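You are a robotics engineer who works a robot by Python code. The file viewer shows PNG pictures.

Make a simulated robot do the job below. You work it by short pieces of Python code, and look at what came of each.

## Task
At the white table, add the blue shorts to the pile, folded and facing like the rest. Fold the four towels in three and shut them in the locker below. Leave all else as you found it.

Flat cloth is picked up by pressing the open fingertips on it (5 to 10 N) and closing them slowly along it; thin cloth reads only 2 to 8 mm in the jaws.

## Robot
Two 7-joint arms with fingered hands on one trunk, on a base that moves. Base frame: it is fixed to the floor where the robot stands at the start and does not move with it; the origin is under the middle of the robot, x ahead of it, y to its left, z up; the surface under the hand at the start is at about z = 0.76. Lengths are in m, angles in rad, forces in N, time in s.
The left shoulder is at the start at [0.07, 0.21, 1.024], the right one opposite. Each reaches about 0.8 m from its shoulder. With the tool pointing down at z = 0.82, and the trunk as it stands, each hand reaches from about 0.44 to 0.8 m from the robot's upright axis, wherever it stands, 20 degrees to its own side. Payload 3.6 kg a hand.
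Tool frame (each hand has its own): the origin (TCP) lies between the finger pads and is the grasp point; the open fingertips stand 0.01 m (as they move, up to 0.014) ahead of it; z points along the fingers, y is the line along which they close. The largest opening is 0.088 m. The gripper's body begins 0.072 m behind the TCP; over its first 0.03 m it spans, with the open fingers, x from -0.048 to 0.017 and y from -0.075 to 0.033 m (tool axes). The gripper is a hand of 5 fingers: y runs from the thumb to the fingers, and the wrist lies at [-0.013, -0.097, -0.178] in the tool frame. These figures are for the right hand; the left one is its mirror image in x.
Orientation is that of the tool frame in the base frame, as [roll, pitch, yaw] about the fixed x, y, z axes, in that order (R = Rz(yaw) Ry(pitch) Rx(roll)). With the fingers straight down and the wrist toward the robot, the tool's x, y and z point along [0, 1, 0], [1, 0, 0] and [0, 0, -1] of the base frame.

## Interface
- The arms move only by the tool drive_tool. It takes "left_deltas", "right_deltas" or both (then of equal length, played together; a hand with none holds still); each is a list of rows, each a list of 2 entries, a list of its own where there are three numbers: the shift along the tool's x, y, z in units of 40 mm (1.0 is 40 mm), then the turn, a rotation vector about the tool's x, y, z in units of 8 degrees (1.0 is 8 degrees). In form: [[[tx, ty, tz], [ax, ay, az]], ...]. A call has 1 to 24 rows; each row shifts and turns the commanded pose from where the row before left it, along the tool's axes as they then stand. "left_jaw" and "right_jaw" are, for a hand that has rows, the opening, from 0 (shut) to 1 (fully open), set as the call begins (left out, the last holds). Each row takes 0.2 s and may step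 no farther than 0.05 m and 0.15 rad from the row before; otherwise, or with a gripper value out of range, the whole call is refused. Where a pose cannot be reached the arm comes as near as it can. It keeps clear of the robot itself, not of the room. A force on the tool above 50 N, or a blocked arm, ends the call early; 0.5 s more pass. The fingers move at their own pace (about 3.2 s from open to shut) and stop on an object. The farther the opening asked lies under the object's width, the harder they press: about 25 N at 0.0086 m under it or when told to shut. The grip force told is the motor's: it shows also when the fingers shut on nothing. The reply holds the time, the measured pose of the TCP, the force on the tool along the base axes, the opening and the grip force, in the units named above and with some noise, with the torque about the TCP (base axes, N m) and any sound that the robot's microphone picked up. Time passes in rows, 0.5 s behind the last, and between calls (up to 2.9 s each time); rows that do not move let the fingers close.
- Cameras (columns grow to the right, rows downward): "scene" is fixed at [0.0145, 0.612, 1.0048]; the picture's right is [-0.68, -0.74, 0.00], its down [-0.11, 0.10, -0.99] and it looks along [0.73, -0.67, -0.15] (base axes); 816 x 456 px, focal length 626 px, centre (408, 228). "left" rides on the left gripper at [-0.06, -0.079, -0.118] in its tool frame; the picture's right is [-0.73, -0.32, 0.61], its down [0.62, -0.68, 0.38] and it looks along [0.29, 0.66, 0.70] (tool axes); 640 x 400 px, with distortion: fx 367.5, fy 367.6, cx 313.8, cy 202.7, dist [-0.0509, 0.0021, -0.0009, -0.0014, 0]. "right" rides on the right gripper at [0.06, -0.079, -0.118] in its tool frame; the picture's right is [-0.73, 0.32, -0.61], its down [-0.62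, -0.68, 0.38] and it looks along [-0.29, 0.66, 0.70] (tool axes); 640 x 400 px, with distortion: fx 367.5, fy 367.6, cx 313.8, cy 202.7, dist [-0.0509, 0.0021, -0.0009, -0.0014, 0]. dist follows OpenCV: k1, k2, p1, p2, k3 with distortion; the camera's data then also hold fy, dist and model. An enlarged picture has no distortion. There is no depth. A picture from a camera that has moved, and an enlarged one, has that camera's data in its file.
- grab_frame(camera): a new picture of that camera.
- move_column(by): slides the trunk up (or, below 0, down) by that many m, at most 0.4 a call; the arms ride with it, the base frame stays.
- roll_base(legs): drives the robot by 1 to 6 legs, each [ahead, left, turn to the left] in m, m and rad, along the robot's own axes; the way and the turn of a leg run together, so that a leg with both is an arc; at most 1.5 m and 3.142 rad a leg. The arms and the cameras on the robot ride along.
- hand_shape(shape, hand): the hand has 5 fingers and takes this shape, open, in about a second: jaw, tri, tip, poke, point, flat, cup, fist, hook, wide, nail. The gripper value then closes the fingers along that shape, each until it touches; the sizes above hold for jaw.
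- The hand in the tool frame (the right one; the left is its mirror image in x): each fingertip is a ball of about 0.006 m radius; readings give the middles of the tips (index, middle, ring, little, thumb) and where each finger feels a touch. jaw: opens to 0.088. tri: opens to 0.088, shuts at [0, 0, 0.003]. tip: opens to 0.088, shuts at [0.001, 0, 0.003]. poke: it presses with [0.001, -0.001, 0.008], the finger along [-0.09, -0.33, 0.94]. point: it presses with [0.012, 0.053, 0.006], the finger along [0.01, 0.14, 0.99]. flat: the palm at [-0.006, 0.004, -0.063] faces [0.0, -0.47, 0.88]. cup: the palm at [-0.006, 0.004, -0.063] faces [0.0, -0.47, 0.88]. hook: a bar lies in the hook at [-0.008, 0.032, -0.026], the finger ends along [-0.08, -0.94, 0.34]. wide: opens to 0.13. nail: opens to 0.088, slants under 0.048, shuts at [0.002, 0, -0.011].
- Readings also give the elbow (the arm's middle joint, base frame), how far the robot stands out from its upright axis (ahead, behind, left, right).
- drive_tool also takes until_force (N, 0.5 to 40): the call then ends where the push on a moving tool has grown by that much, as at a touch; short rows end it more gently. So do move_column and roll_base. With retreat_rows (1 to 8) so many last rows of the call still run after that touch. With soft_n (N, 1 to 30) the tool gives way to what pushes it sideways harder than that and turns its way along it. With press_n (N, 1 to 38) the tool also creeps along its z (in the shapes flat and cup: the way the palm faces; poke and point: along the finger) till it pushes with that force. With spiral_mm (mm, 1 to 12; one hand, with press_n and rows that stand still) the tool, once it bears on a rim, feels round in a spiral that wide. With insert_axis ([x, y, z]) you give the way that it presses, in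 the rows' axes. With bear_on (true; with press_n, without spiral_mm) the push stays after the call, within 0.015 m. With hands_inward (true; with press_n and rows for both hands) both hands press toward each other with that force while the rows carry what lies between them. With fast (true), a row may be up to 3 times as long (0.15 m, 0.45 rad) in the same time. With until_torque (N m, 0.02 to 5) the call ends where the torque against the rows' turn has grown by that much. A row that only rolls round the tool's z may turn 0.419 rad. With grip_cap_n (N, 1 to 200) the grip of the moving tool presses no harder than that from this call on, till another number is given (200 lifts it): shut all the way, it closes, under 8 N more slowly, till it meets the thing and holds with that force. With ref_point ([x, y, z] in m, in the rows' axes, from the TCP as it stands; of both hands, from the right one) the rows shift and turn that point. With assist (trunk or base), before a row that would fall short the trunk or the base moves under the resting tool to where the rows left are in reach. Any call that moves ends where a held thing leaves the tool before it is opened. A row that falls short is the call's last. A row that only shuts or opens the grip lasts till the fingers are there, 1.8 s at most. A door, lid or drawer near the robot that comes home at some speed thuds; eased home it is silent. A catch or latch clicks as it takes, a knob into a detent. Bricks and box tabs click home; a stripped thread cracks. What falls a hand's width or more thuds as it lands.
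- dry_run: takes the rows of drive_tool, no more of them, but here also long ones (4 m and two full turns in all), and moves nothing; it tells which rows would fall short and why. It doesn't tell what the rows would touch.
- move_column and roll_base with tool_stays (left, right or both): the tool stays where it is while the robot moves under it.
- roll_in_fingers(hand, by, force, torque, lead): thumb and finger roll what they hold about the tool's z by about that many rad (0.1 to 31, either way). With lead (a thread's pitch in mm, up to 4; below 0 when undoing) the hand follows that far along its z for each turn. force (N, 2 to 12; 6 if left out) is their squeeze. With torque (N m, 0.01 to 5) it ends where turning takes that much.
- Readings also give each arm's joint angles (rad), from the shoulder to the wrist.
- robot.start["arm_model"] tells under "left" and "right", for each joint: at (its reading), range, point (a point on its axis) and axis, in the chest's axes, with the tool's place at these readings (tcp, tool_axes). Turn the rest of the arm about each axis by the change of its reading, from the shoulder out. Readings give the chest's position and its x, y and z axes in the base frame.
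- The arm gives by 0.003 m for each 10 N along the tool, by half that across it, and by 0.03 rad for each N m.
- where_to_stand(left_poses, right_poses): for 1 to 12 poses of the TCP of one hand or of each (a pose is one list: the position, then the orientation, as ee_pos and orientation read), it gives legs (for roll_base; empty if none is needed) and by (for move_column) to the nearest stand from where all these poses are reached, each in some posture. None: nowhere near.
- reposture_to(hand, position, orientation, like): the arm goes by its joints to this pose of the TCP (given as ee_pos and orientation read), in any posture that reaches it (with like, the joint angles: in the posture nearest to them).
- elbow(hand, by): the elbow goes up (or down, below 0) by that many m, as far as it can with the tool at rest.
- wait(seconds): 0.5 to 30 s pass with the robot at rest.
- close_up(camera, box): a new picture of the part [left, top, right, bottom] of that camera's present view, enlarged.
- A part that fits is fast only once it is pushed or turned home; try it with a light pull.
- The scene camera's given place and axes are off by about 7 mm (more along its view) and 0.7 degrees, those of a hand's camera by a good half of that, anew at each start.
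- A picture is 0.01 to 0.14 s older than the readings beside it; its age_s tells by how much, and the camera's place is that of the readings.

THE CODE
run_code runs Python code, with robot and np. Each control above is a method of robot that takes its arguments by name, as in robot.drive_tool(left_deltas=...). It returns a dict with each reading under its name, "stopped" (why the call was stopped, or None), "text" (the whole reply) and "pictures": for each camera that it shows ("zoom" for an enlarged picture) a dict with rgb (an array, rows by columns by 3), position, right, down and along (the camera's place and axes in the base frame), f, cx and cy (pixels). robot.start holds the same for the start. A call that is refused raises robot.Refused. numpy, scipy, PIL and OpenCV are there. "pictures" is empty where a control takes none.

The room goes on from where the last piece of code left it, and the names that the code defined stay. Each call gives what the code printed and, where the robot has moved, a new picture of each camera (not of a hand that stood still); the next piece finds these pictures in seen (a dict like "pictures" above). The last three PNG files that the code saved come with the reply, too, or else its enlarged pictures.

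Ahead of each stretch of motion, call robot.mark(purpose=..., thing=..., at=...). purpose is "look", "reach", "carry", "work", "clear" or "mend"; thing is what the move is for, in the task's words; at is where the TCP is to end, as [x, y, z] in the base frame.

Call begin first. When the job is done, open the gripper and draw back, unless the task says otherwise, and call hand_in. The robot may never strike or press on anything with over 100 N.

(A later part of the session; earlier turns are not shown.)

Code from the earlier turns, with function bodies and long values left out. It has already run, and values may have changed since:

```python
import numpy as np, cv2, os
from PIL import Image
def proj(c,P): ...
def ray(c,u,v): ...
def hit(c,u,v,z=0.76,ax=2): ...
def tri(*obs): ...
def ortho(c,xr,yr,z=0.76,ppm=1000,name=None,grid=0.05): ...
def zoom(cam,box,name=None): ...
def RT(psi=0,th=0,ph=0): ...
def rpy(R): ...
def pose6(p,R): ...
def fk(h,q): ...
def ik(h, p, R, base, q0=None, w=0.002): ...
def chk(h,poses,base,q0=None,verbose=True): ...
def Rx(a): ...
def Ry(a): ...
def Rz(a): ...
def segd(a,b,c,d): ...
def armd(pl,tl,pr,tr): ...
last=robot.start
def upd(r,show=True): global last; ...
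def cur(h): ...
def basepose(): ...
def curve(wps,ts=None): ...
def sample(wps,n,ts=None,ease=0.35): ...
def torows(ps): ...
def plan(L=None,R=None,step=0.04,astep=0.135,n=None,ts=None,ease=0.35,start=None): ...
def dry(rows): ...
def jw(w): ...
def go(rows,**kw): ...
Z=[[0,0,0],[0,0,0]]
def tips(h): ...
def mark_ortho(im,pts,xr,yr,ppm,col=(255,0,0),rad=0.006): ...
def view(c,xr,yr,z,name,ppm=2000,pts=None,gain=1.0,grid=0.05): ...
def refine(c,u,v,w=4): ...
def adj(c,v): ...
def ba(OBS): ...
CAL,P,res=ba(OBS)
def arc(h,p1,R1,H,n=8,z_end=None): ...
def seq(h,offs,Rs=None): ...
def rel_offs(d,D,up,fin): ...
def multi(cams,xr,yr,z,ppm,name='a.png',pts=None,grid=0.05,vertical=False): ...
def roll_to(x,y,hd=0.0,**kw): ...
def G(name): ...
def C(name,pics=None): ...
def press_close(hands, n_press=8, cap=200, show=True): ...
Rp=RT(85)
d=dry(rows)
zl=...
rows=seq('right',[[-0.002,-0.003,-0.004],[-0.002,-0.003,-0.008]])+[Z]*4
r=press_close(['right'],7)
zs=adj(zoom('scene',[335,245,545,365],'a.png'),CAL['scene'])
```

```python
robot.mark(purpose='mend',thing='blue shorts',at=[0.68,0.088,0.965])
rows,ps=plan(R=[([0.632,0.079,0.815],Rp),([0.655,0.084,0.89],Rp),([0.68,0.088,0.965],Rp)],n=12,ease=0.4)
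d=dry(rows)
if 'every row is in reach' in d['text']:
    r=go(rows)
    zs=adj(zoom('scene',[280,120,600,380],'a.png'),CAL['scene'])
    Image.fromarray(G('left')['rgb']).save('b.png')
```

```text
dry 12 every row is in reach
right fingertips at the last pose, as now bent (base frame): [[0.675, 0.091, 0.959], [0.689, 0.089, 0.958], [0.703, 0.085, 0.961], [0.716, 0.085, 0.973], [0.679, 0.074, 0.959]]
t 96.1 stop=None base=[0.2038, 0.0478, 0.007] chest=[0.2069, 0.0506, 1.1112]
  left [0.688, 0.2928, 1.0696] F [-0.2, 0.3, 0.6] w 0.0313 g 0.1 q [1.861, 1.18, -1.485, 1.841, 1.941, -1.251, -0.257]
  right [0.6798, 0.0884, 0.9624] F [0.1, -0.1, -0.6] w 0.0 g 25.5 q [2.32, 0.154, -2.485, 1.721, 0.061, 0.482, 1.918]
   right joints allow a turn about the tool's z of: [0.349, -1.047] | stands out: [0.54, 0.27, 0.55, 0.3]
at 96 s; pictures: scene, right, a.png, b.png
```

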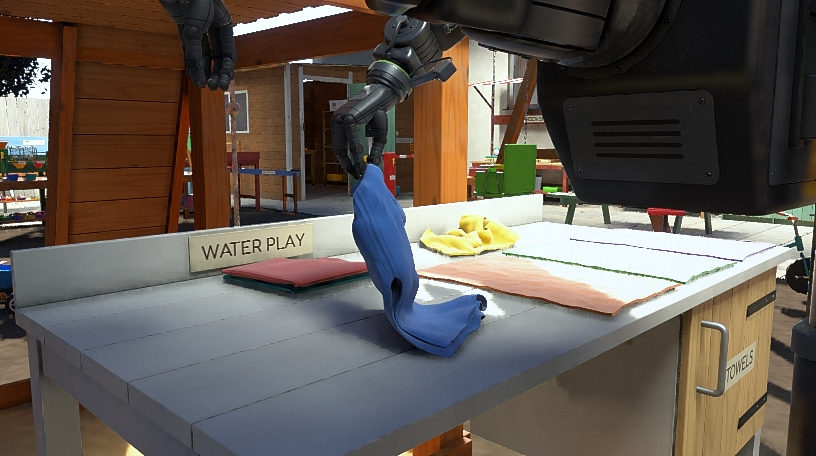

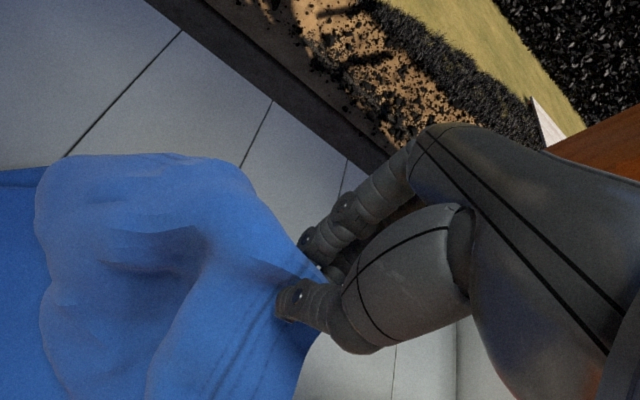

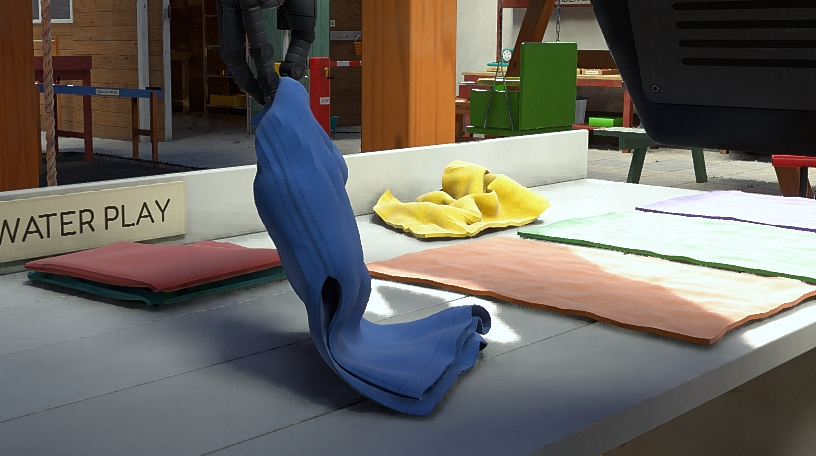

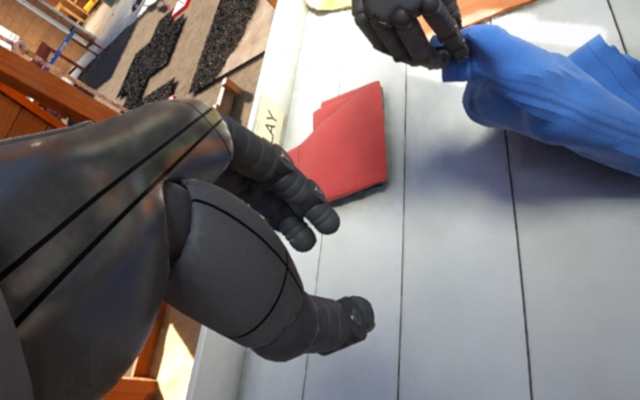

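```python
print('hem left',hit(zs,428,416,0.763),'hem right',hit(zs,482,352,0.763),hit(zs,488,322,0.775))
multi([zs,'right'],(0.4,0.85),(-0.15,0.25),0.768,1400,'a.png')
```

```text
hem left [0.489 0.114 0.763] hem right [ 0.558 -0.019  0.763] [ 0.583 -0.055  0.775]
at 96 s; pictures: a.png
```

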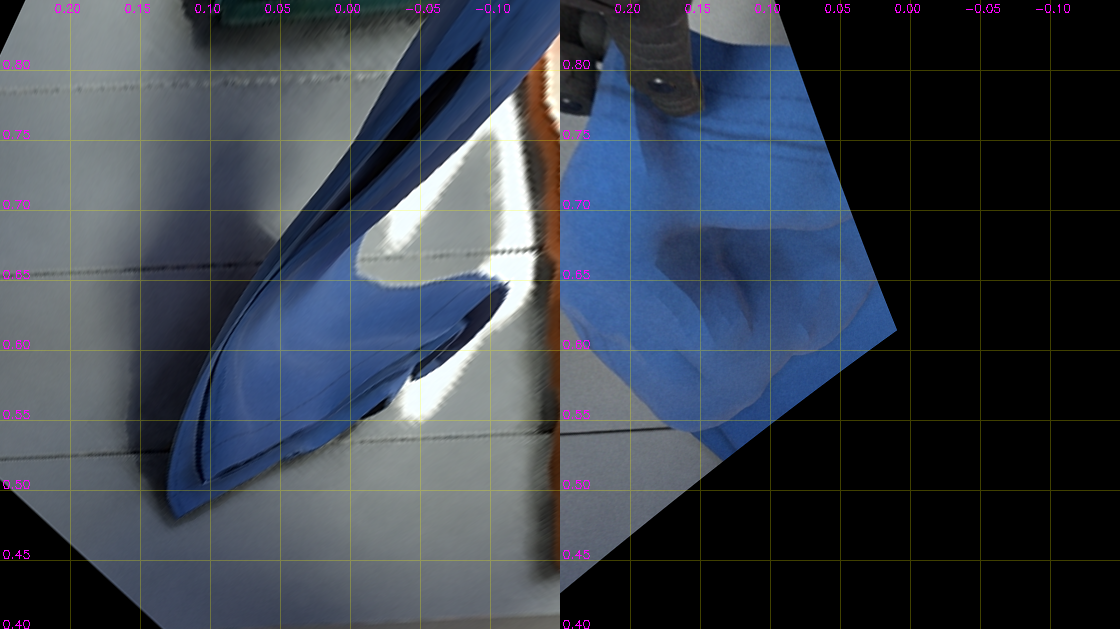

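```python
robot.mark(purpose='mend',thing='blue shorts',at=[0.866,0.13,0.815])
r=roll_to(0.268,0.04,0.0)
if r['stopped'] is None:
    rows,ps=plan(R=[([0.81,0.108,0.93],RT(85)),([0.853,0.124,0.865],RT(85)),([0.866,0.13,0.812],RT(85))],n=11,ease=0.4)
    d=dry(rows)
    if 'every row is in reach' in d['text']:
        r=go(rows)
        zs=adj(zoom('scene',[200,200,520,380],'a.png'),CAL['scene'])
        multi(['left','right'],(0.45,0.95),(-0.15,0.25),0.772,1400,'b.png')
```

```text
t 98.2 stop=None base=[0.2638, 0.0404, -0.003] chest=[0.2697, 0.0429, 1.1112]
  left [0.7523, 0.2818, 1.0702] F [0.2, 0.0, 0.4] w 0.0313 g 0.1 q [1.862, 1.182, -1.485, 1.843, 1.941, -1.251, -0.257]
  right [0.7428, 0.0775, 0.9627] F [-0.3, -0.3, -0.6] w 0.0 g 24.9 q [2.32, 0.152, -2.485, 1.719, 0.063, 0.483, 1.918]
   stands out: [0.54, 0.27, 0.55, 0.3]
dry 11 every row is in reach
right fingertips at the last pose, as now bent (base frame): [[0.862, 0.132, 0.808], [0.877, 0.13, 0.808], [0.89, 0.126, 0.811], [0.903, 0.126, 0.823], [0.866, 0.117, 0.809]]
t 101.0 stop=None base=[0.2638, 0.0404, -0.003] chest=[0.2711, 0.0429, 1.1111]
  left [0.7534, 0.2815, 1.0696] F [-0.4, 0.4, 0.5] w 0.0313 g 0.1 q [1.862, 1.18, -1.485, 1.845, 1.941, -1.251, -0.255]
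  right [0.8674, 0.1301, 0.8115] F [0.2, 0.7, 0.5] w 0.0 g 25.4 q [1.515, -0.051, -2.044, 0.71, -0.637, 0.827, 2.047]
   right joints allow a turn about the tool's z of: [0.524, -0.175] | stands out: [0.66, 0.27, 0.55, 0.27]
at 101 s; pictures: scene, right, left, a.png, b.png
```

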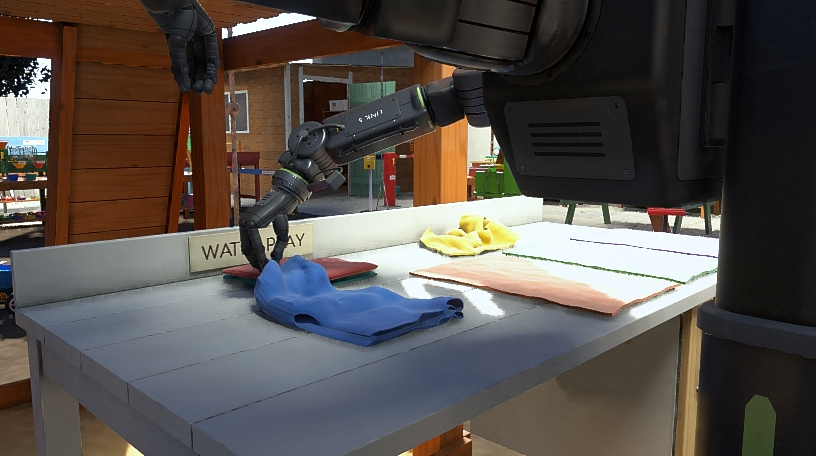

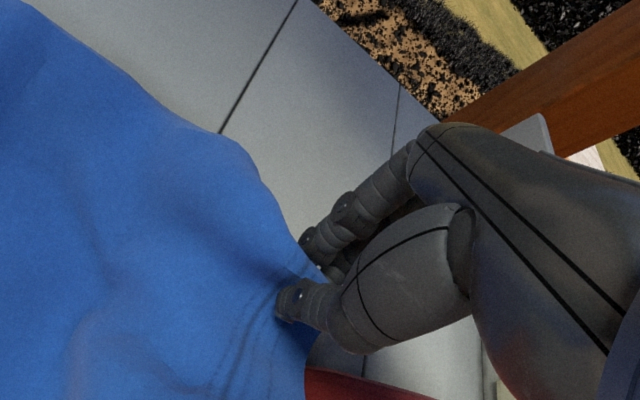

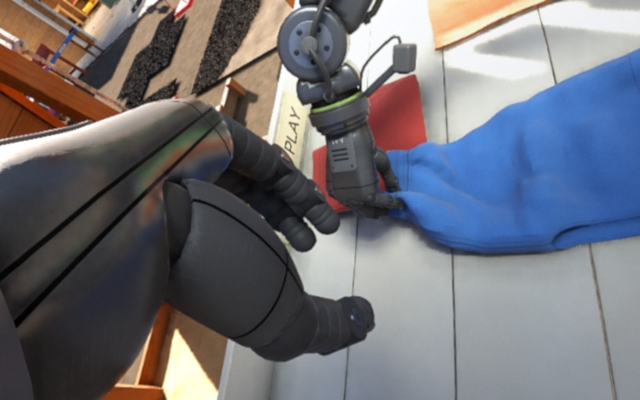

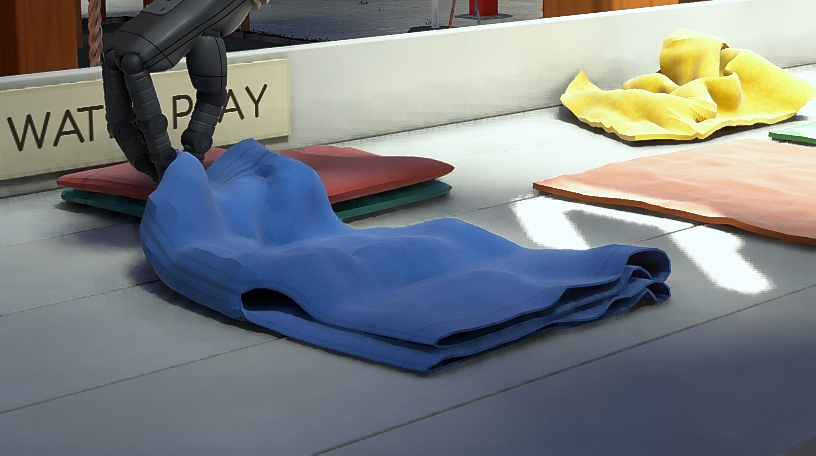

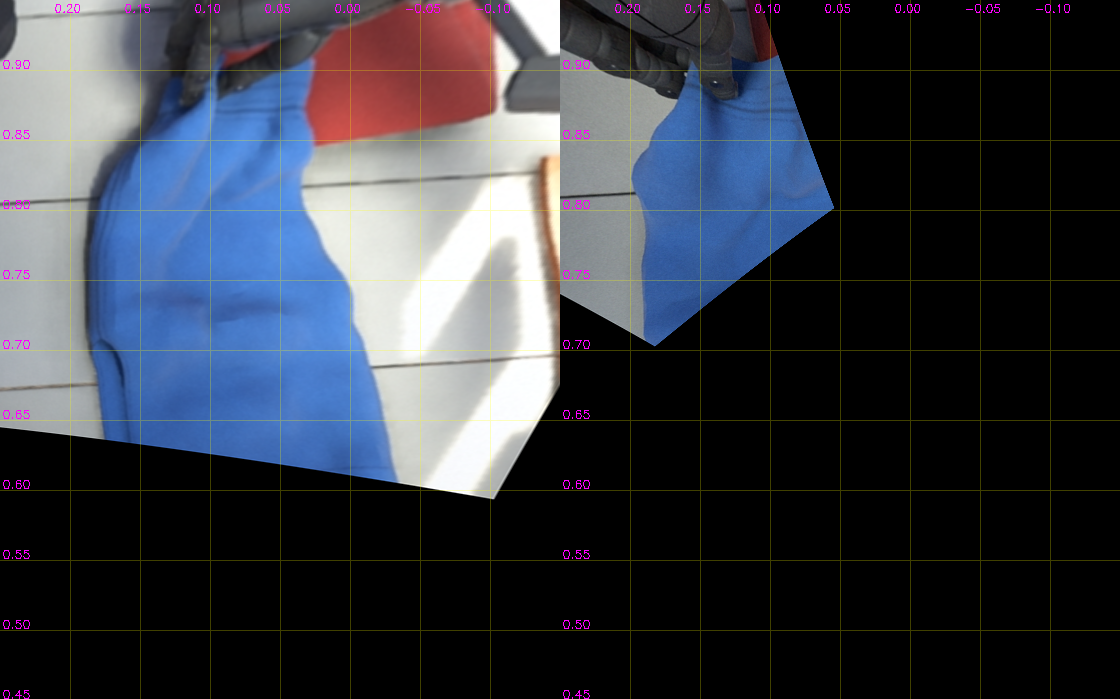

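```python
robot.mark(purpose='clear',thing='blue shorts',at=[0.85,0.13,0.87])
offs=[[0,0.008,-0.003],[0,0.017,-0.006],[0,0.024,-0.008],[0,0.027,-0.008],[0,0.028,-0.008],[0,0.028,-0.006],[0,0.028,0.0],[-0.003,0.026,0.015],[-0.01,0.02,0.035],[-0.025,0.008,0.06]]
rows=dict(right_deltas=seq('right',offs))
d=dry(rows)
if 'every row is in reach' in d['text']:
    r=go(rows,right_jaw=jw(0.062))
    zs=adj(zoom('scene',[200,200,520,380],'a.png'),CAL['scene'])
    multi(['left','right'],(0.5,1.0),(-0.15,0.25),0.772,1400,'b.png')
def pairR(psi,th,toe=18,roll=6):
    B=Rz(psi)@Ry(-th)
    return B@Rx(-roll)@RT(-toe), B@Rx(roll)@RT(toe)
RL2,RR2=pairR(7,0)
rows,ps=plan(L=[([0.735,0.21,0.96],RT(-35)),([0.722,0.148,0.815],RL2)],R=[([0.77,0.04,0.885],RT(55)),([0.736,0.034,0.815],RR2)],ts=[0,0.5,1],step=0.035,astep=0.11)
d=dry(rows)
```

```text
dry 10 every row is in reach
right fingertips at the last pose, as now bent (base frame): [[0.837, 0.14, 0.868], [0.852, 0.138, 0.868], [0.865, 0.135, 0.871], [0.878, 0.134, 0.883], [0.84, 0.125, 0.869]]
t 103.6 stop=None base=[0.2638, 0.0404, -0.003] chest=[0.2711, 0.0429, 1.1107]
  left [0.7537, 0.2818, 1.0694] F [0.1, -0.1, 0.2] w 0.0313 g 0.0 q [1.862, 1.18, -1.485, 1.841, 1.943, -1.251, -0.257]
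  right [0.8418, 0.1379, 0.8713] F [0.1, 0.2, -0.1] w 0.0609 g 0.1 q [1.562, 0.094, -1.78, 1.023, -1.035, 0.867, 2.382]
   right joints allow a turn about the tool's z of: [0.349, -0.349] | stands out: [0.63, 0.27, 0.55, 0.28]
dry 12 right hand would fall short: row 6, 7, 8, 9, 10, 11, 12 (row 6: joint 3, 7 at its end (1 is at the shoulder); short by 0.006 m and 0.035 rad; another posture of the arm reaches the last pose; with assist the robot looks for a place from which the rows are in reach)
left fingertips at the last pose, as now bent (base frame): [[0.742, 0.138, 0.813], [0.744, 0.152, 0.812], [0.748, 0.166, 0.814], [0.751, 0.179, 0.823], [0.7, 0.152, 0.813]]
right fingertips at the last pose, as now bent (base frame): [[0.768, 0.054, 0.814], [0.774, 0.041, 0.812], [0.78, 0.029, 0.814], [0.786, 0.016, 0.823], [0.702, 0.018, 0.812]]
at 104 s; pictures: scene, right, a.png, b.png
```

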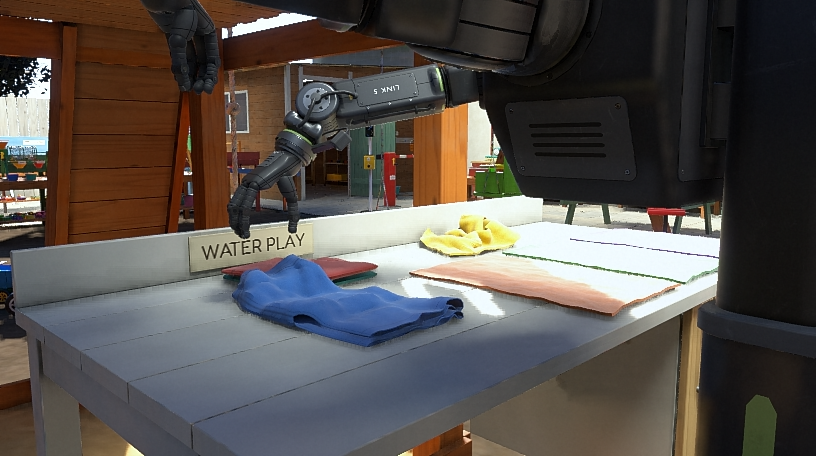

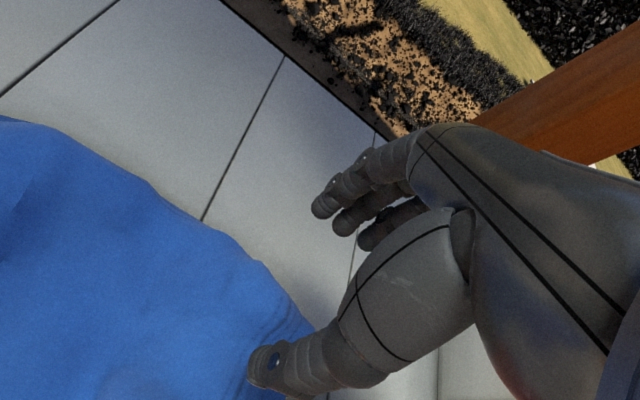

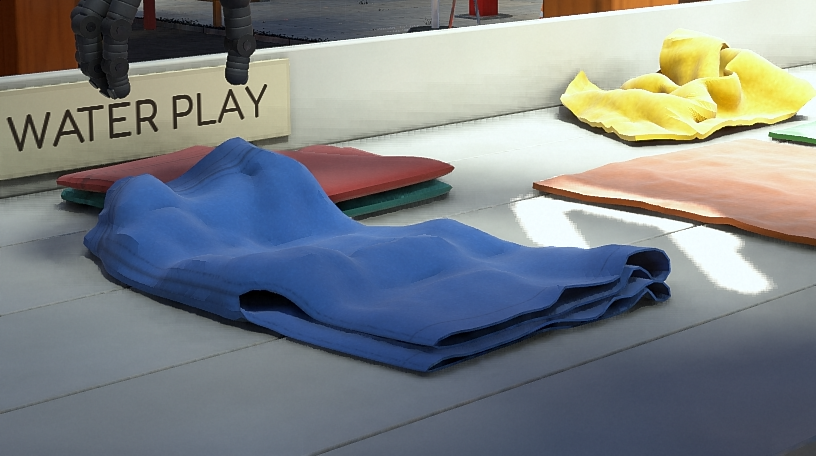

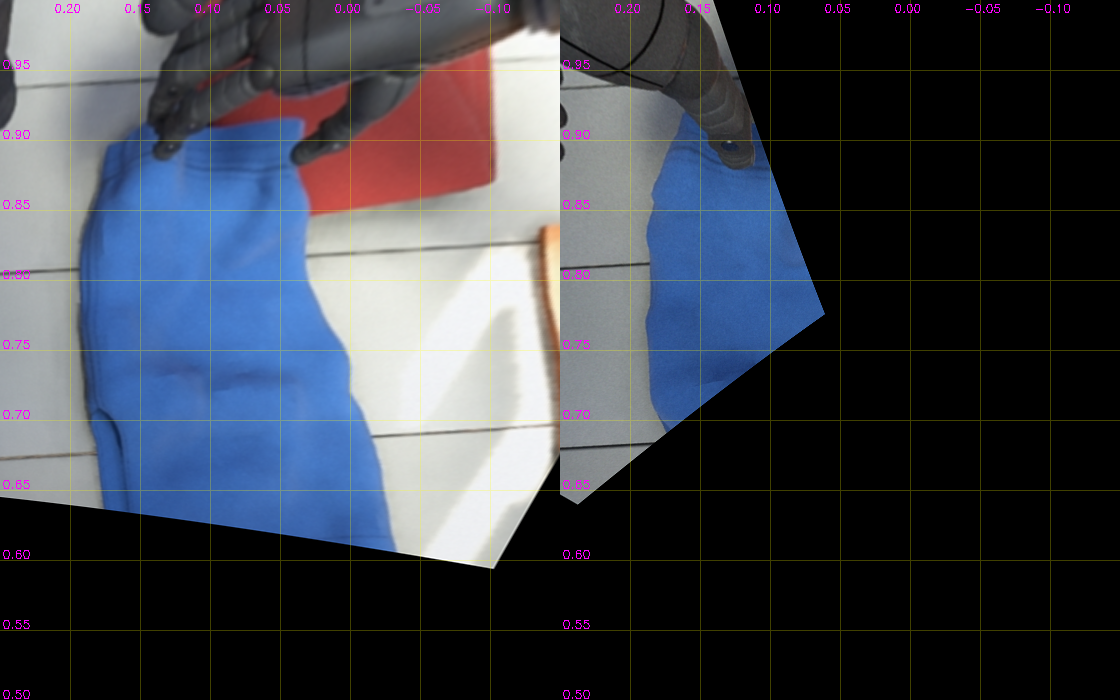

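```python
def world(h,q,base=None):
    base=base or basepose(); Rb=Rz(np.degrees(base[2])); c=np.array([base[0],base[1],base[3]])
    a,B,pts=fk(h,q); return Rb@a+c,Rb@B,pts@Rb.T+c
tgt=np.array([0.736,0.02,0.86])
qt,ep,er,_=ik('right',tgt,RR2,basepose(),[1.72,0.5,-2.0,1.85,1.0,-0.9,1.3]); print(qt,ep,er)
q0=np.array(last['right_joint angles'])
for s in np.linspace(0,1,9):
    p,R,pts=world('right',q0+(qt-q0)*s); print(round(s,2),p,R[:,2])
```

```text
[ 1.684  0.605 -1.97   2.102  0.788 -0.913  1.433] 7.977328133014275e-06 0.0044784285290129615
0.0 [0.841 0.138 0.876] [ 0.005  0.001 -1.   ]
0.12 [0.827 0.17  0.901] [ 0.019  0.242 -0.97 ]
0.25 [0.82  0.188 0.928] [ 0.044  0.431 -0.901]
0.38 [0.819 0.19  0.949] [ 0.092  0.549 -0.831]
0.5 [0.822 0.178 0.957] [ 0.152  0.591 -0.792]
0.62 [0.822 0.154 0.949] [ 0.199  0.558 -0.806]
0.75 [0.812 0.118 0.925] [ 0.201  0.458 -0.866]
0.88 [0.784 0.073 0.893] [ 0.132  0.302 -0.944]
1.0 [0.736 0.02  0.86 ] [-0.013  0.104 -0.995]
at 104 s; pictures: none, as the robot has not moved
```

```python
robot.mark(purpose='reach',thing='blue shorts',at=[0.736,0.036,0.81])
r=upd(robot.reposture_to(hand='right',position=tgt.tolist(),orientation=rpy(RR2).tolist(),like=qt.tolist()))
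rows,ps=plan(L=[([0.735,0.20,0.94],Rx(-4)@RT(-28)),([0.722,0.148,0.81],RL2)],R=[([0.736,0.028,0.835],RR2),([0.736,0.036,0.81],RR2)],ts=[0,0.55,1],step=0.038,astep=0.12)
d=dry(rows)
if 'every row is in reach' in d['text']:
    r=go(rows,left_jaw=jw(0.056),right_jaw=jw(0.056))
    multi(['left','right',zs],(0.55,0.95),(-0.08,0.24),0.772,1600,'a.png',pts=np.r_[tips('right'),tips('left')])
```

```text
t 106.0 stop=None base=[0.2638, 0.0404, -0.003] chest=[0.2707, 0.0422, 1.1114]
  left [0.7538, 0.2814, 1.0694] F [-0.4, 0.5, 0.5] w 0.0313 g 0.0 q [1.868, 1.18, -1.494, 1.841, 1.944, -1.248, -0.26]
  right [0.7361, 0.0192, 0.8595] F [-0.3, 0.2, 0.4] w 0.0609 g 0.1 q [1.628, 0.627, -1.906, 2.11, 0.78, -0.953, 1.395]
   stands out: [0.54, 0.27, 0.55, 0.44]
dry 10 every row is in reach
left fingertips at the last pose, as now bent (base frame): [[0.741, 0.139, 0.808], [0.744, 0.152, 0.807], [0.748, 0.166, 0.809], [0.751, 0.18, 0.818], [0.7, 0.152, 0.808]]
right fingertips at the last pose, as now bent (base frame): [[0.767, 0.057, 0.809], [0.773, 0.045, 0.808], [0.78, 0.032, 0.809], [0.786, 0.019, 0.819], [0.701, 0.021, 0.807]]
t 108.6 stop=None base=[0.2638, 0.0404, -0.003] chest=[0.2706, 0.0418, 1.111]
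  left [0.7211, 0.148, 0.81] F [0.3, -0.1, 0.8] w 0.0544 g 0.1 q [1.321, 0.888, -1.763, 2.225, 0.527, -1.105, 1.464]
  right [0.7355, 0.0365, 0.81] F [-0.2, -0.4, -0.5] w 0.0548 g 0.0 q [1.508, 0.548, -1.932, 2.025, 0.644, -0.932, 1.45]
   left joints allow a turn about the tool's z of: [0.698, -1.92] | right joints allow a turn about the tool's z of: [2.443, -0.698] | stands out: [0.53, 0.27, 0.5, 0.42]
at 109 s; pictures: scene, right, left, a.png
```

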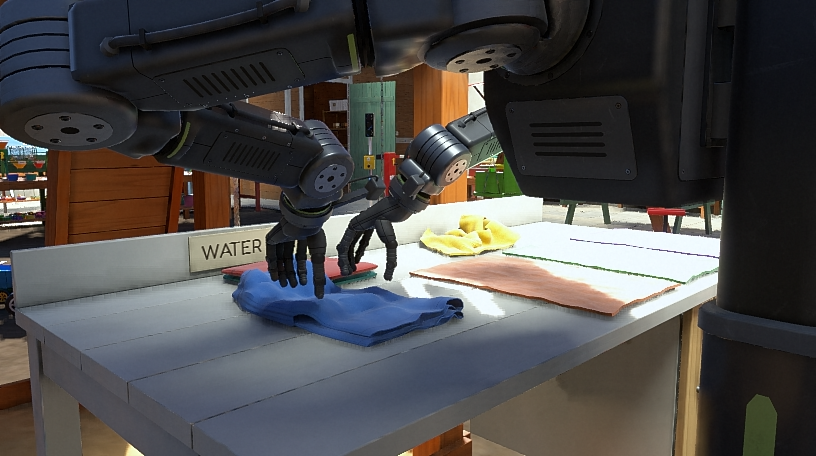

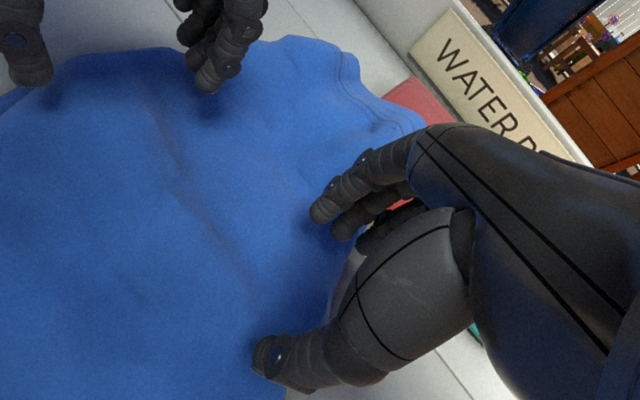

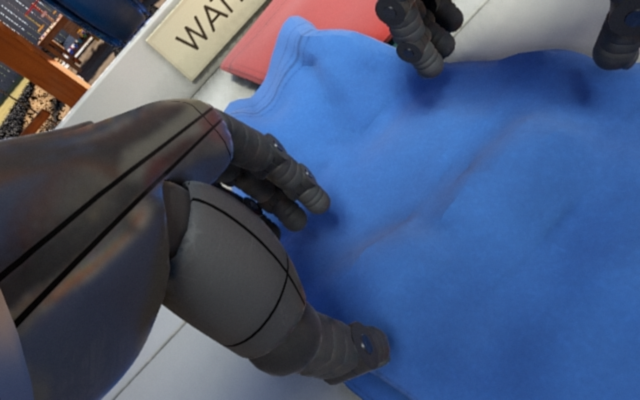

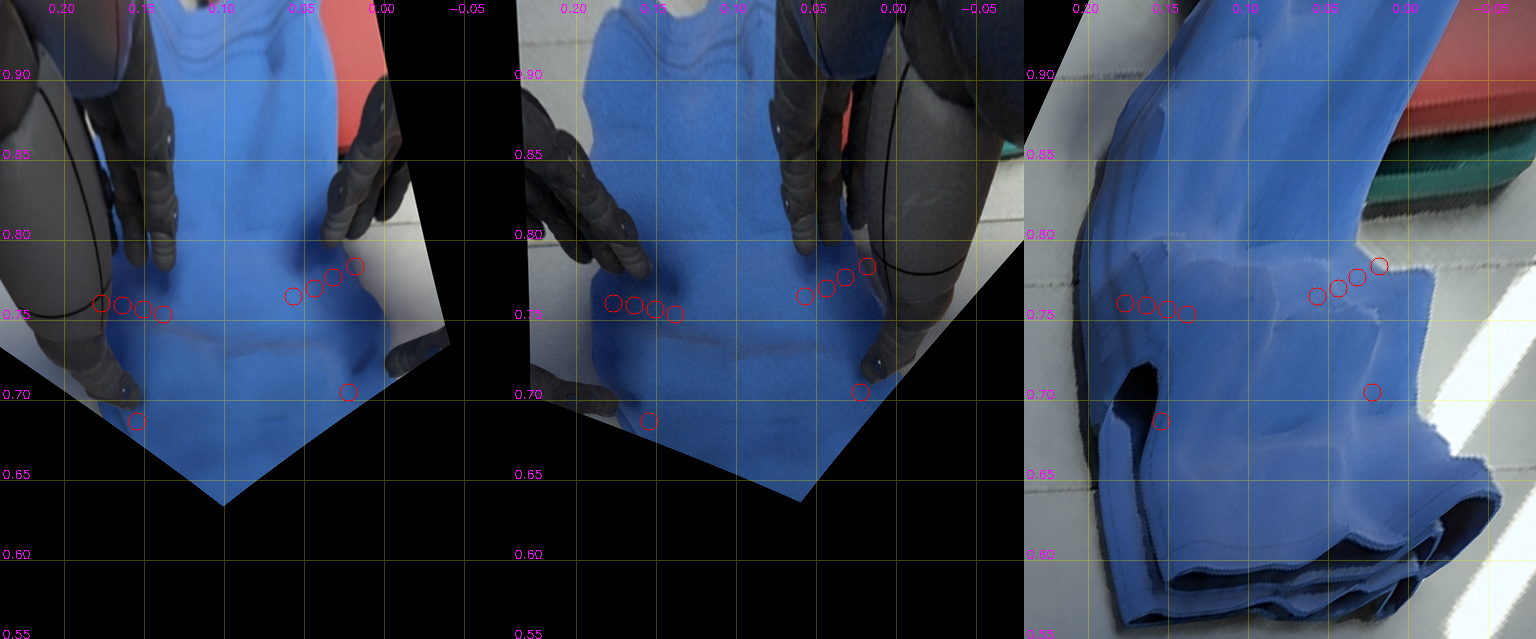

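```python
robot.mark(purpose='reach',thing='blue shorts',at=[0.737,0.034,0.773])
rows,ps=plan(L=[([0.724,0.143,0.779],RL2)],R=[([0.737,0.034,0.779],RR2)],n=3,ease=0)
d=dry(rows)
if 'every row is in reach' in d['text']:
    r=go({k:v+[Z]*5 for k,v in rows.items()},press_n=8)
    r=press_close(['left','right'],8)
    print(r['left_fingertips'],r['right_fingertips'])
    zs=adj(zoom('scene',[220,220,500,380],'a.png'),CAL['scene'])
```

```text
dry 3 every row is in reach
left fingertips at the last pose, as now bent (base frame): [[0.756, 0.132, 0.777], [0.76, 0.145, 0.776], [0.762, 0.159, 0.778], [0.764, 0.172, 0.787], [0.691, 0.149, 0.776]]
right fingertips at the last pose, as now bent (base frame): [[0.766, 0.053, 0.778], [0.772, 0.041, 0.777], [0.779, 0.028, 0.778], [0.785, 0.016, 0.788], [0.707, 0.02, 0.776]]
t 110.9 stop=None base=[0.2638, 0.0404, -0.003] chest=[0.2692, 0.0417, 1.1111]
  left [0.724, 0.1418, 0.7742] F [0.6, 0.9, 6.8] w 0.0582 g 4.8 q [1.234, 0.841, -1.775, 2.142, 0.436, -1.063, 1.485]
  right [0.738, 0.0349, 0.7735] F [0.5, -0.2, 9.5] w 0.0573 g 0.0 q [1.412, 0.531, -1.941, 1.955, 0.546, -0.908, 1.464]
   left_mean force: [0.65, 0.86, 3.96] | right_mean force: [0.45, -0.55, 9.77] | left joints allow a turn about the tool's z of: [0.873, -1.92] | right joints allow a turn about the tool's z of: [2.443, -0.873] | stands out: [0.53, 0.27, 0.49, 0.41]
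t 115.3 stop=None base=[0.2638, 0.0404, -0.003] chest=[0.2693, 0.0416, 1.1111]
  left [0.7248, 0.1406, 0.7747] F [2.0, -1.8, 9.0] w 0.0076 g 24.7 q [1.229, 0.84, -1.772, 2.142, 0.426, -1.063, 1.485]
  right [0.7373, 0.0356, 0.7744] F [0.0, 2.8, 7.8] w 0.0 g 25.0 q [1.408, 0.534, -1.937, 1.96, 0.534, -0.911, 1.468]
   left_mean force: [1.72, -1.32, 8.67] | right_mean force: [0.24, 2.53, 7.93] | left joints allow a turn about the tool's z of: [0.873, -1.92] | right joints allow a turn about the tool's z of: [2.443, -0.873] | stands out: [0.51, 0.27, 0.49, 0.41]
[[-0.0103, 0.012, 0.0039], [0.0096, 0.0101, 0.004], [0.0241, 0.0033, 0.0011], [0.0355, 0.0054, -0.0106], [-0.0041, -0.0025, -0.0007]] [[0.0059, 0.0021, 0.0037], [-0.0123, 0.0034, 0.0022], [-0.0239, 0.0004, 0.0005], [-0.035, 0.001, -0.0099], [0.0012, -0.014, 0.0013]]
at 115 s; pictures: scene, right, left, a.png
```

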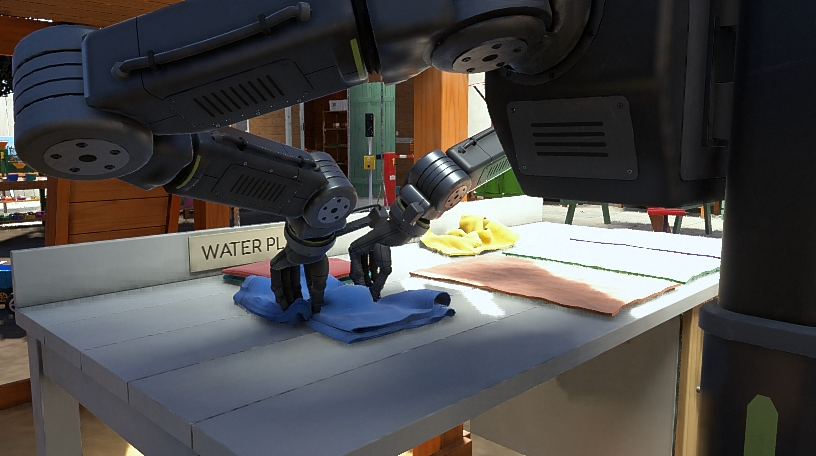

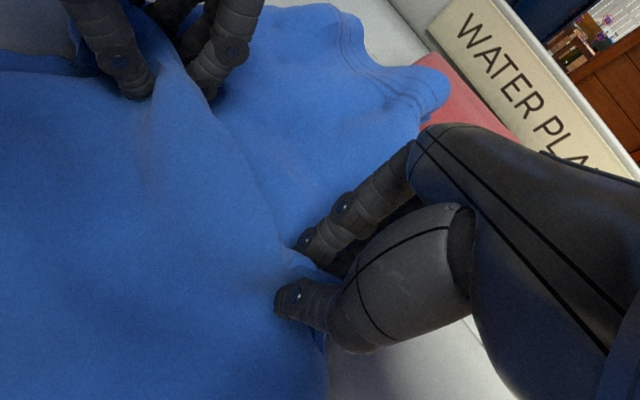

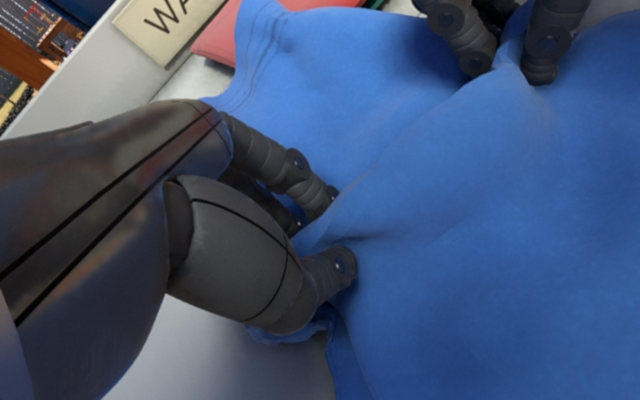

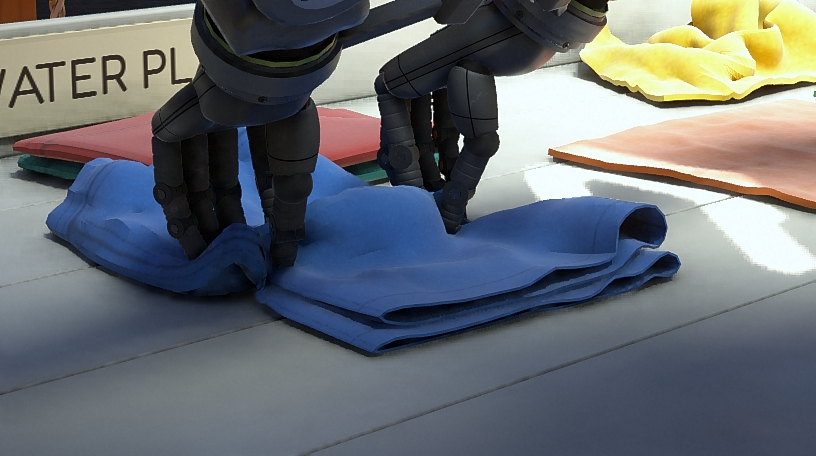

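```python
pl,Rl_=cur('left'); pr,Rr_=cur('right'); c0=(pl+pr)/2
def pairposes(wps,ref,spread=0.0):
    (pl,Rl_),(pr,Rr_)=ref; c0=(pl+pr)/2; u=(pl-pr)/np.linalg.norm(pl-pr); L=[];Rr=[]
    for c,B in wps:
        c=np.array(c,float)
        L.append((c+B@(pl-c0+u*spread/2),B@Rl_)); Rr.append((c+B@(pr-c0-u*spread/2),B@Rr_))
    return L,Rr
REF=((pl,Rl_),(pr,Rr_)); print(c0)
L,Rr=pairposes([(c0+[0,0,0.04],np.eye(3)),(c0+[0.015,-0.005,0.12],Ry(-3)),([0.82,0.06,1.0],Ry(-8))],REF,0.003)
rows,ps=plan(L=L,R=Rr,n=14,ease=0.4)
d=dry(rows)
if 'every row is in reach' in d['text']:
    robot.mark(purpose='carry',thing='blue shorts',at=[0.82,0.006,1.0])
    r=go(rows)
    print(r['left_fingertips'],r['right_fingertips'])
    zs=adj(zoom('scene',[200,100,480,330],'a.png'),CAL['scene'])
```

```text
[0.731 0.088 0.775]
dry 14 every row is in reach
left fingertips at the last pose, as now bent (base frame): [[0.825, 0.104, 0.994], [0.827, 0.122, 0.993], [0.824, 0.139, 0.993], [0.826, 0.151, 1.004], [0.811, 0.113, 0.996]]
right fingertips at the last pose, as now bent (base frame): [[0.827, 0.012, 0.993], [0.836, -0.003, 0.994], [0.838, -0.016, 0.995], [0.841, -0.027, 1.005], [0.816, 0.001, 0.993]]
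t 118.7 stop=None base=[0.2638, 0.0404, -0.003] chest=[0.2712, 0.0415, 1.1122]
  left [0.8151, 0.1154, 0.9956] F [0.3, -1.8, -0.4] w 0.0013 g 25.0 q [1.655, 0.737, -1.527, 2.014, 0.951, -1.22, 1.215]
  right [0.8277, 0.0051, 0.9967] F [-0.5, 2.3, -0.2] w 0.0 g 25.0 q [1.852, 0.63, -1.77, 1.883, 1.117, -0.927, 1.045]
   left joints allow a turn about the tool's z of: [2.094, -1.92] | right joints allow a turn about the tool's z of: [1.92, -1.745] | stands out: [0.6, 0.27, 0.46, 0.43]
[[-0.0043, 0.0127, 0.0053], [0.0078, 0.0044, 0.0032], [0.022, -0.001, -0.0016], [0.0362, 0.0026, -0.0093], [-0.0071, -0.0019, 0.0005]] [[0.0063, 0.003, 0.0038], [-0.0123, 0.0034, 0.0022], [-0.0239, 0.0004, 0.0005], [-0.035, 0.001, -0.0099], [0.0025, -0.0118, 0.0015]]
at 119 s; pictures: scene, right, left, a.png
```

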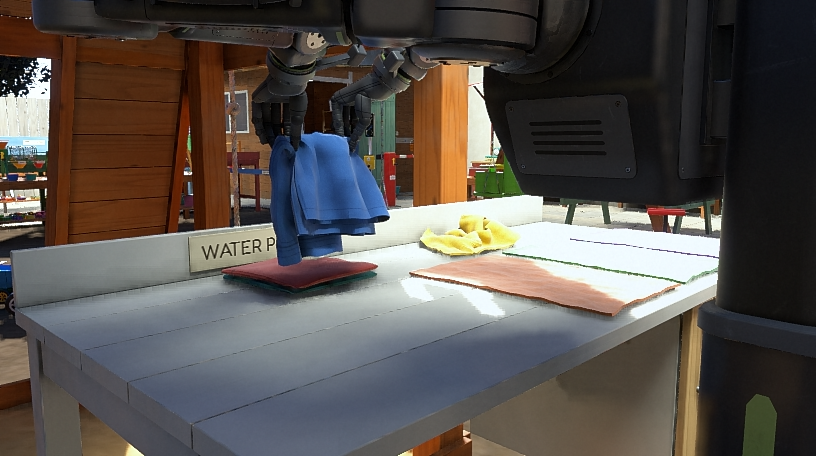

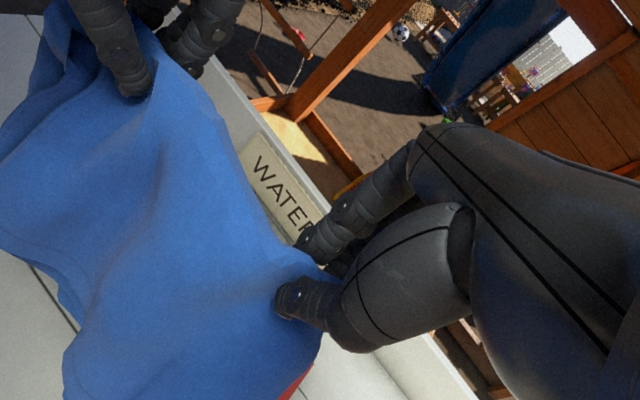

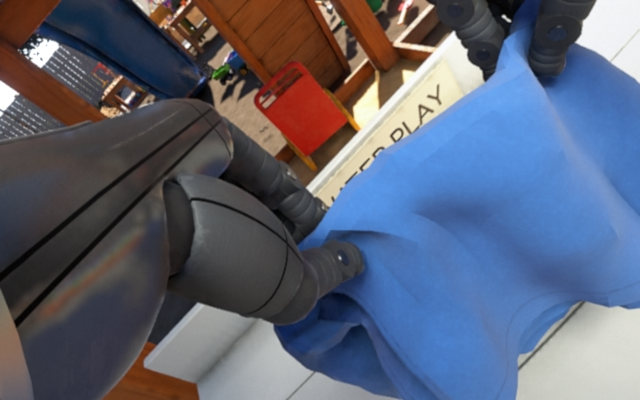

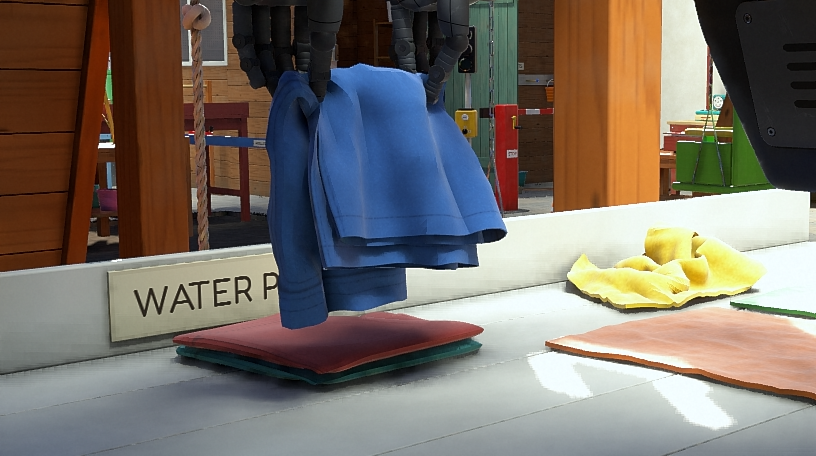

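```python
def BB(th,yaw=2.5): return Rz(yaw+6.5)@Ry(-th)@Rz(-6.5)
L,Rr=pairposes([([0.92,0.035,1.005],BB(25)),([1.0,0.022,0.985],BB(42))],REF,0.001)
rows,ps=plan(L=L,R=Rr,n=11,ease=0.6)
d=dry(rows)
if 'every row is in reach' in d['text']:
    robot.mark(purpose='carry',thing='blue shorts',at=[1.009,-0.032,0.985])
    r=go(rows)
    zs=adj(zoom('scene',[180,120,440,305],'a.png'),CAL['scene'])
    z_=zoom('scene',[215,245,385,305],'b.png')
```

```text
dry 11 every row is in reach
left fingertips at the last pose, as now bent (base frame): [[1.004, 0.07, 0.99], [0.998, 0.083, 0.988], [0.992, 0.098, 0.989], [0.991, 0.111, 0.999], [0.989, 0.07, 0.983]]
right fingertips at the last pose, as now bent (base frame): [[1.01, -0.023, 0.983], [1.018, -0.038, 0.987], [1.02, -0.051, 0.987], [1.017, -0.063, 0.997], [1.001, -0.033, 0.975]]
t 125.5 stop=None base=[0.2638, 0.0404, -0.003] chest=[0.272, 0.0411, 1.1088]
  left [0.9915, 0.0762, 0.9855] F [1.6, -1.1, 0.5] w 0.0013 g 25.0 q [1.491, 0.408, -1.625, 1.457, 0.089, -0.935, 1.419]
  right [1.0083, -0.0296, 0.9853] F [-0.5, 0.0, 2.0] w 0.0 g 25.1 q [1.45, 0.55, -1.543, 1.346, 0.293, -0.374, 1.084]
   left joints allow a turn about the tool's z of: [1.047, -0.698] | right joints allow a turn about the tool's z of: [1.396, -1.396] | stands out: [0.76, 0.27, 0.37, 0.41]
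at 126 s; pictures: scene, right, left, a.png, b.png
```

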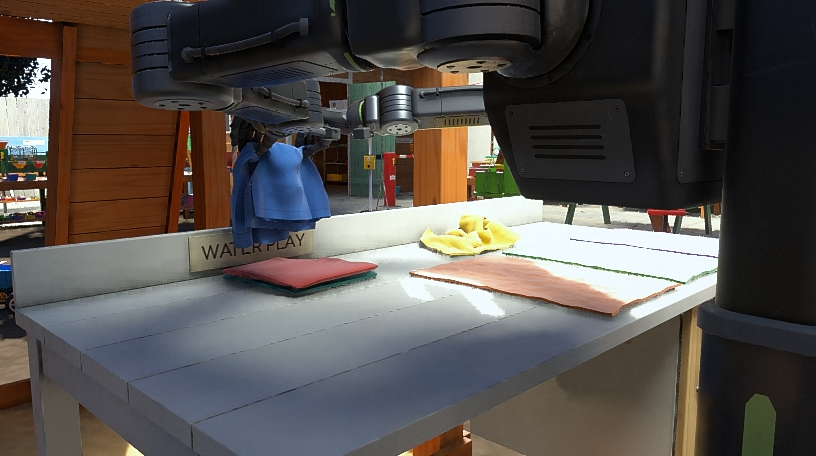

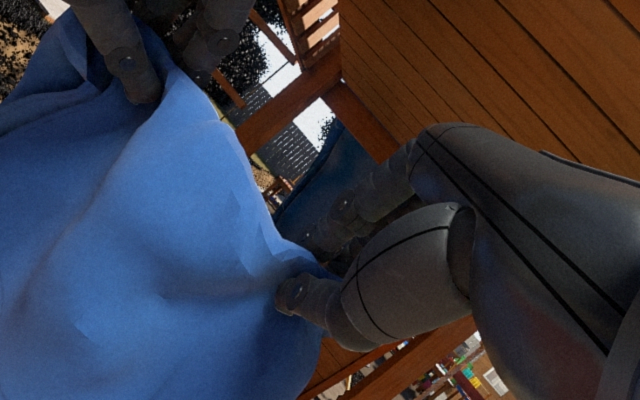

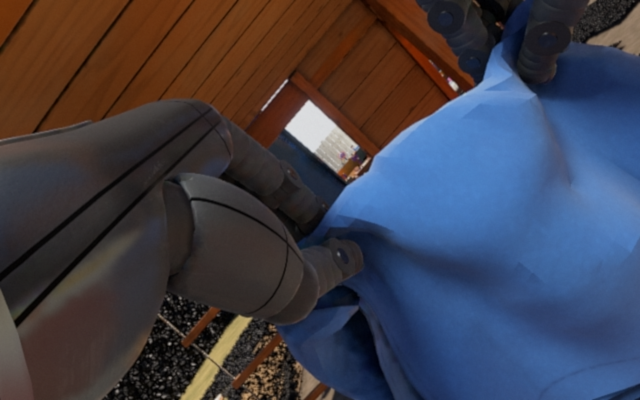

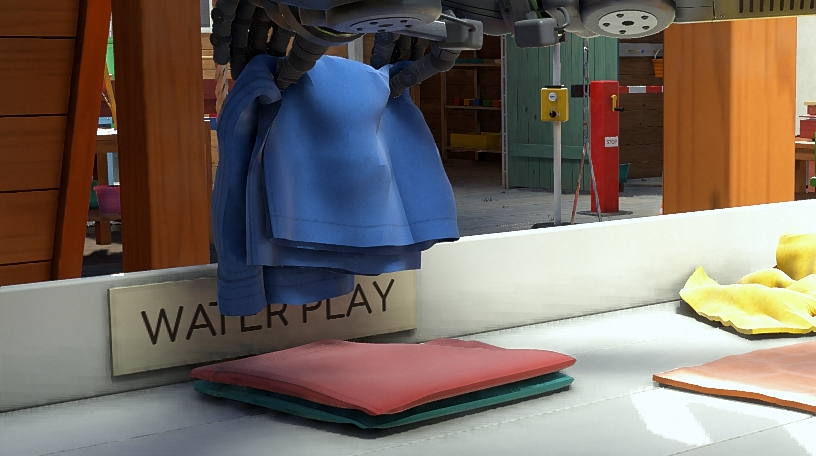

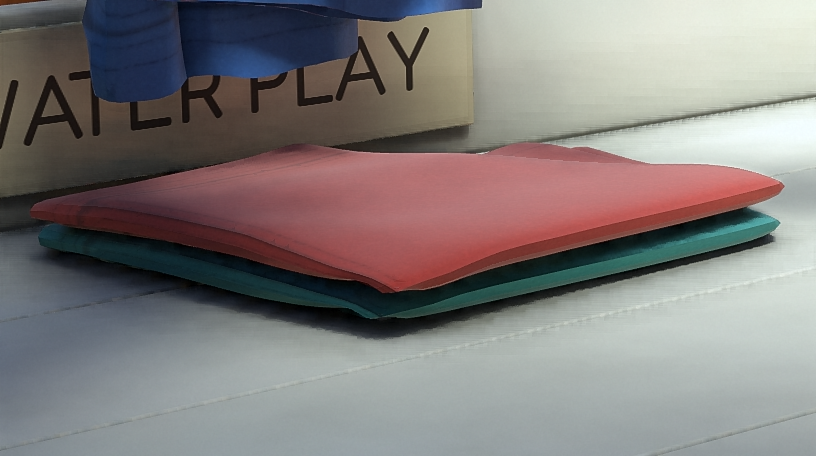

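```python
for n,uv,ys in [('waist left',(235,315),(0.11,0.125)),('hem left inner',(250,263),(0.09,0.105)),('hem left outer',(275,240),(0.08,0.095)),('hem right outer',(458,238),(-0.06,-0.08)),('hem right inner',(420,268),(-0.06,-0.08)),('waist right',(353,290),(0.0,-0.01))]:
    print(n,[hit(zs,*uv,y,1) for y in ys])
```

```text
waist left [array([0.984, 0.11 , 0.823]), array([0.954, 0.125, 0.828])]
hem left inner [array([0.998, 0.09 , 0.855]), array([0.969, 0.105, 0.859])]
hem left outer [array([0.98 , 0.08 , 0.872]), array([0.952, 0.095, 0.876])]
hem right outer [array([ 0.961, -0.06 ,  0.863]), array([ 0.989, -0.08 ,  0.859])]
hem right inner [array([ 1.012, -0.06 ,  0.835]), array([ 1.041, -0.08 ,  0.83 ])]
waist right [array([1.011, 0.   , 0.825]), array([ 1.028, -0.01 ,  0.822])]
at 126 s; pictures: none, as the robot has not moved
```

```python
def pc(x,z): return [x,0.006+(x-0.877)*np.tan(np.radians(9)),z]
L,Rr=pairposes([(pc(1.035,0.972),BB(42)),(pc(1.042,0.945),BB(42)),(pc(1.027,0.919),BB(42)),(pc(1.0,0.899),BB(42)),(pc(0.96,0.882),BB(42))],REF,0.001)
rows,ps=plan(L=L,R=Rr,n=13,ease=0.2)
d=dry(rows)
if 'every row is in reach' in d['text']:
    robot.mark(purpose='carry',thing='blue shorts',at=[0.885,-0.047,0.808])
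    r=go(rows)
    zs=adj(zoom('scene',[200,180,400,310],'a.png'),CAL['scene'])
```

```text
dry 13 every row is in reach
left fingertips at the last pose, as now bent (base frame): [[0.963, 0.064, 0.886], [0.959, 0.078, 0.884], [0.952, 0.093, 0.886], [0.951, 0.107, 0.895], [0.949, 0.065, 0.88]]
right fingertips at the last pose, as now bent (base frame): [[0.972, -0.026, 0.88], [0.98, -0.041, 0.883], [0.98, -0.055, 0.883], [0.978, -0.067, 0.894], [0.963, -0.036, 0.872]]
t 129.8 stop=None base=[0.2638, 0.0404, -0.003] chest=[0.2717, 0.041, 1.1111]
  left [0.9512, 0.0717, 0.8819] F [2.1, -0.3, 0.7] w 0.0013 g 24.6 q [1.276, 0.417, -1.67, 1.518, -0.194, -1.011, 1.592]
  right [0.9688, -0.0334, 0.8811] F [-0.4, 0.5, 2.4] w 0.0 g 24.9 q [1.021, 0.567, -1.243, 1.44, -0.098, -0.389, 1.112]
   left joints allow a turn about the tool's z of: [5.934, -1.222] | right joints allow a turn about the tool's z of: [1.92, -5.411] | stands out: [0.72, 0.27, 0.37, 0.43]
at 130 s; pictures: scene, right, left, a.png
```

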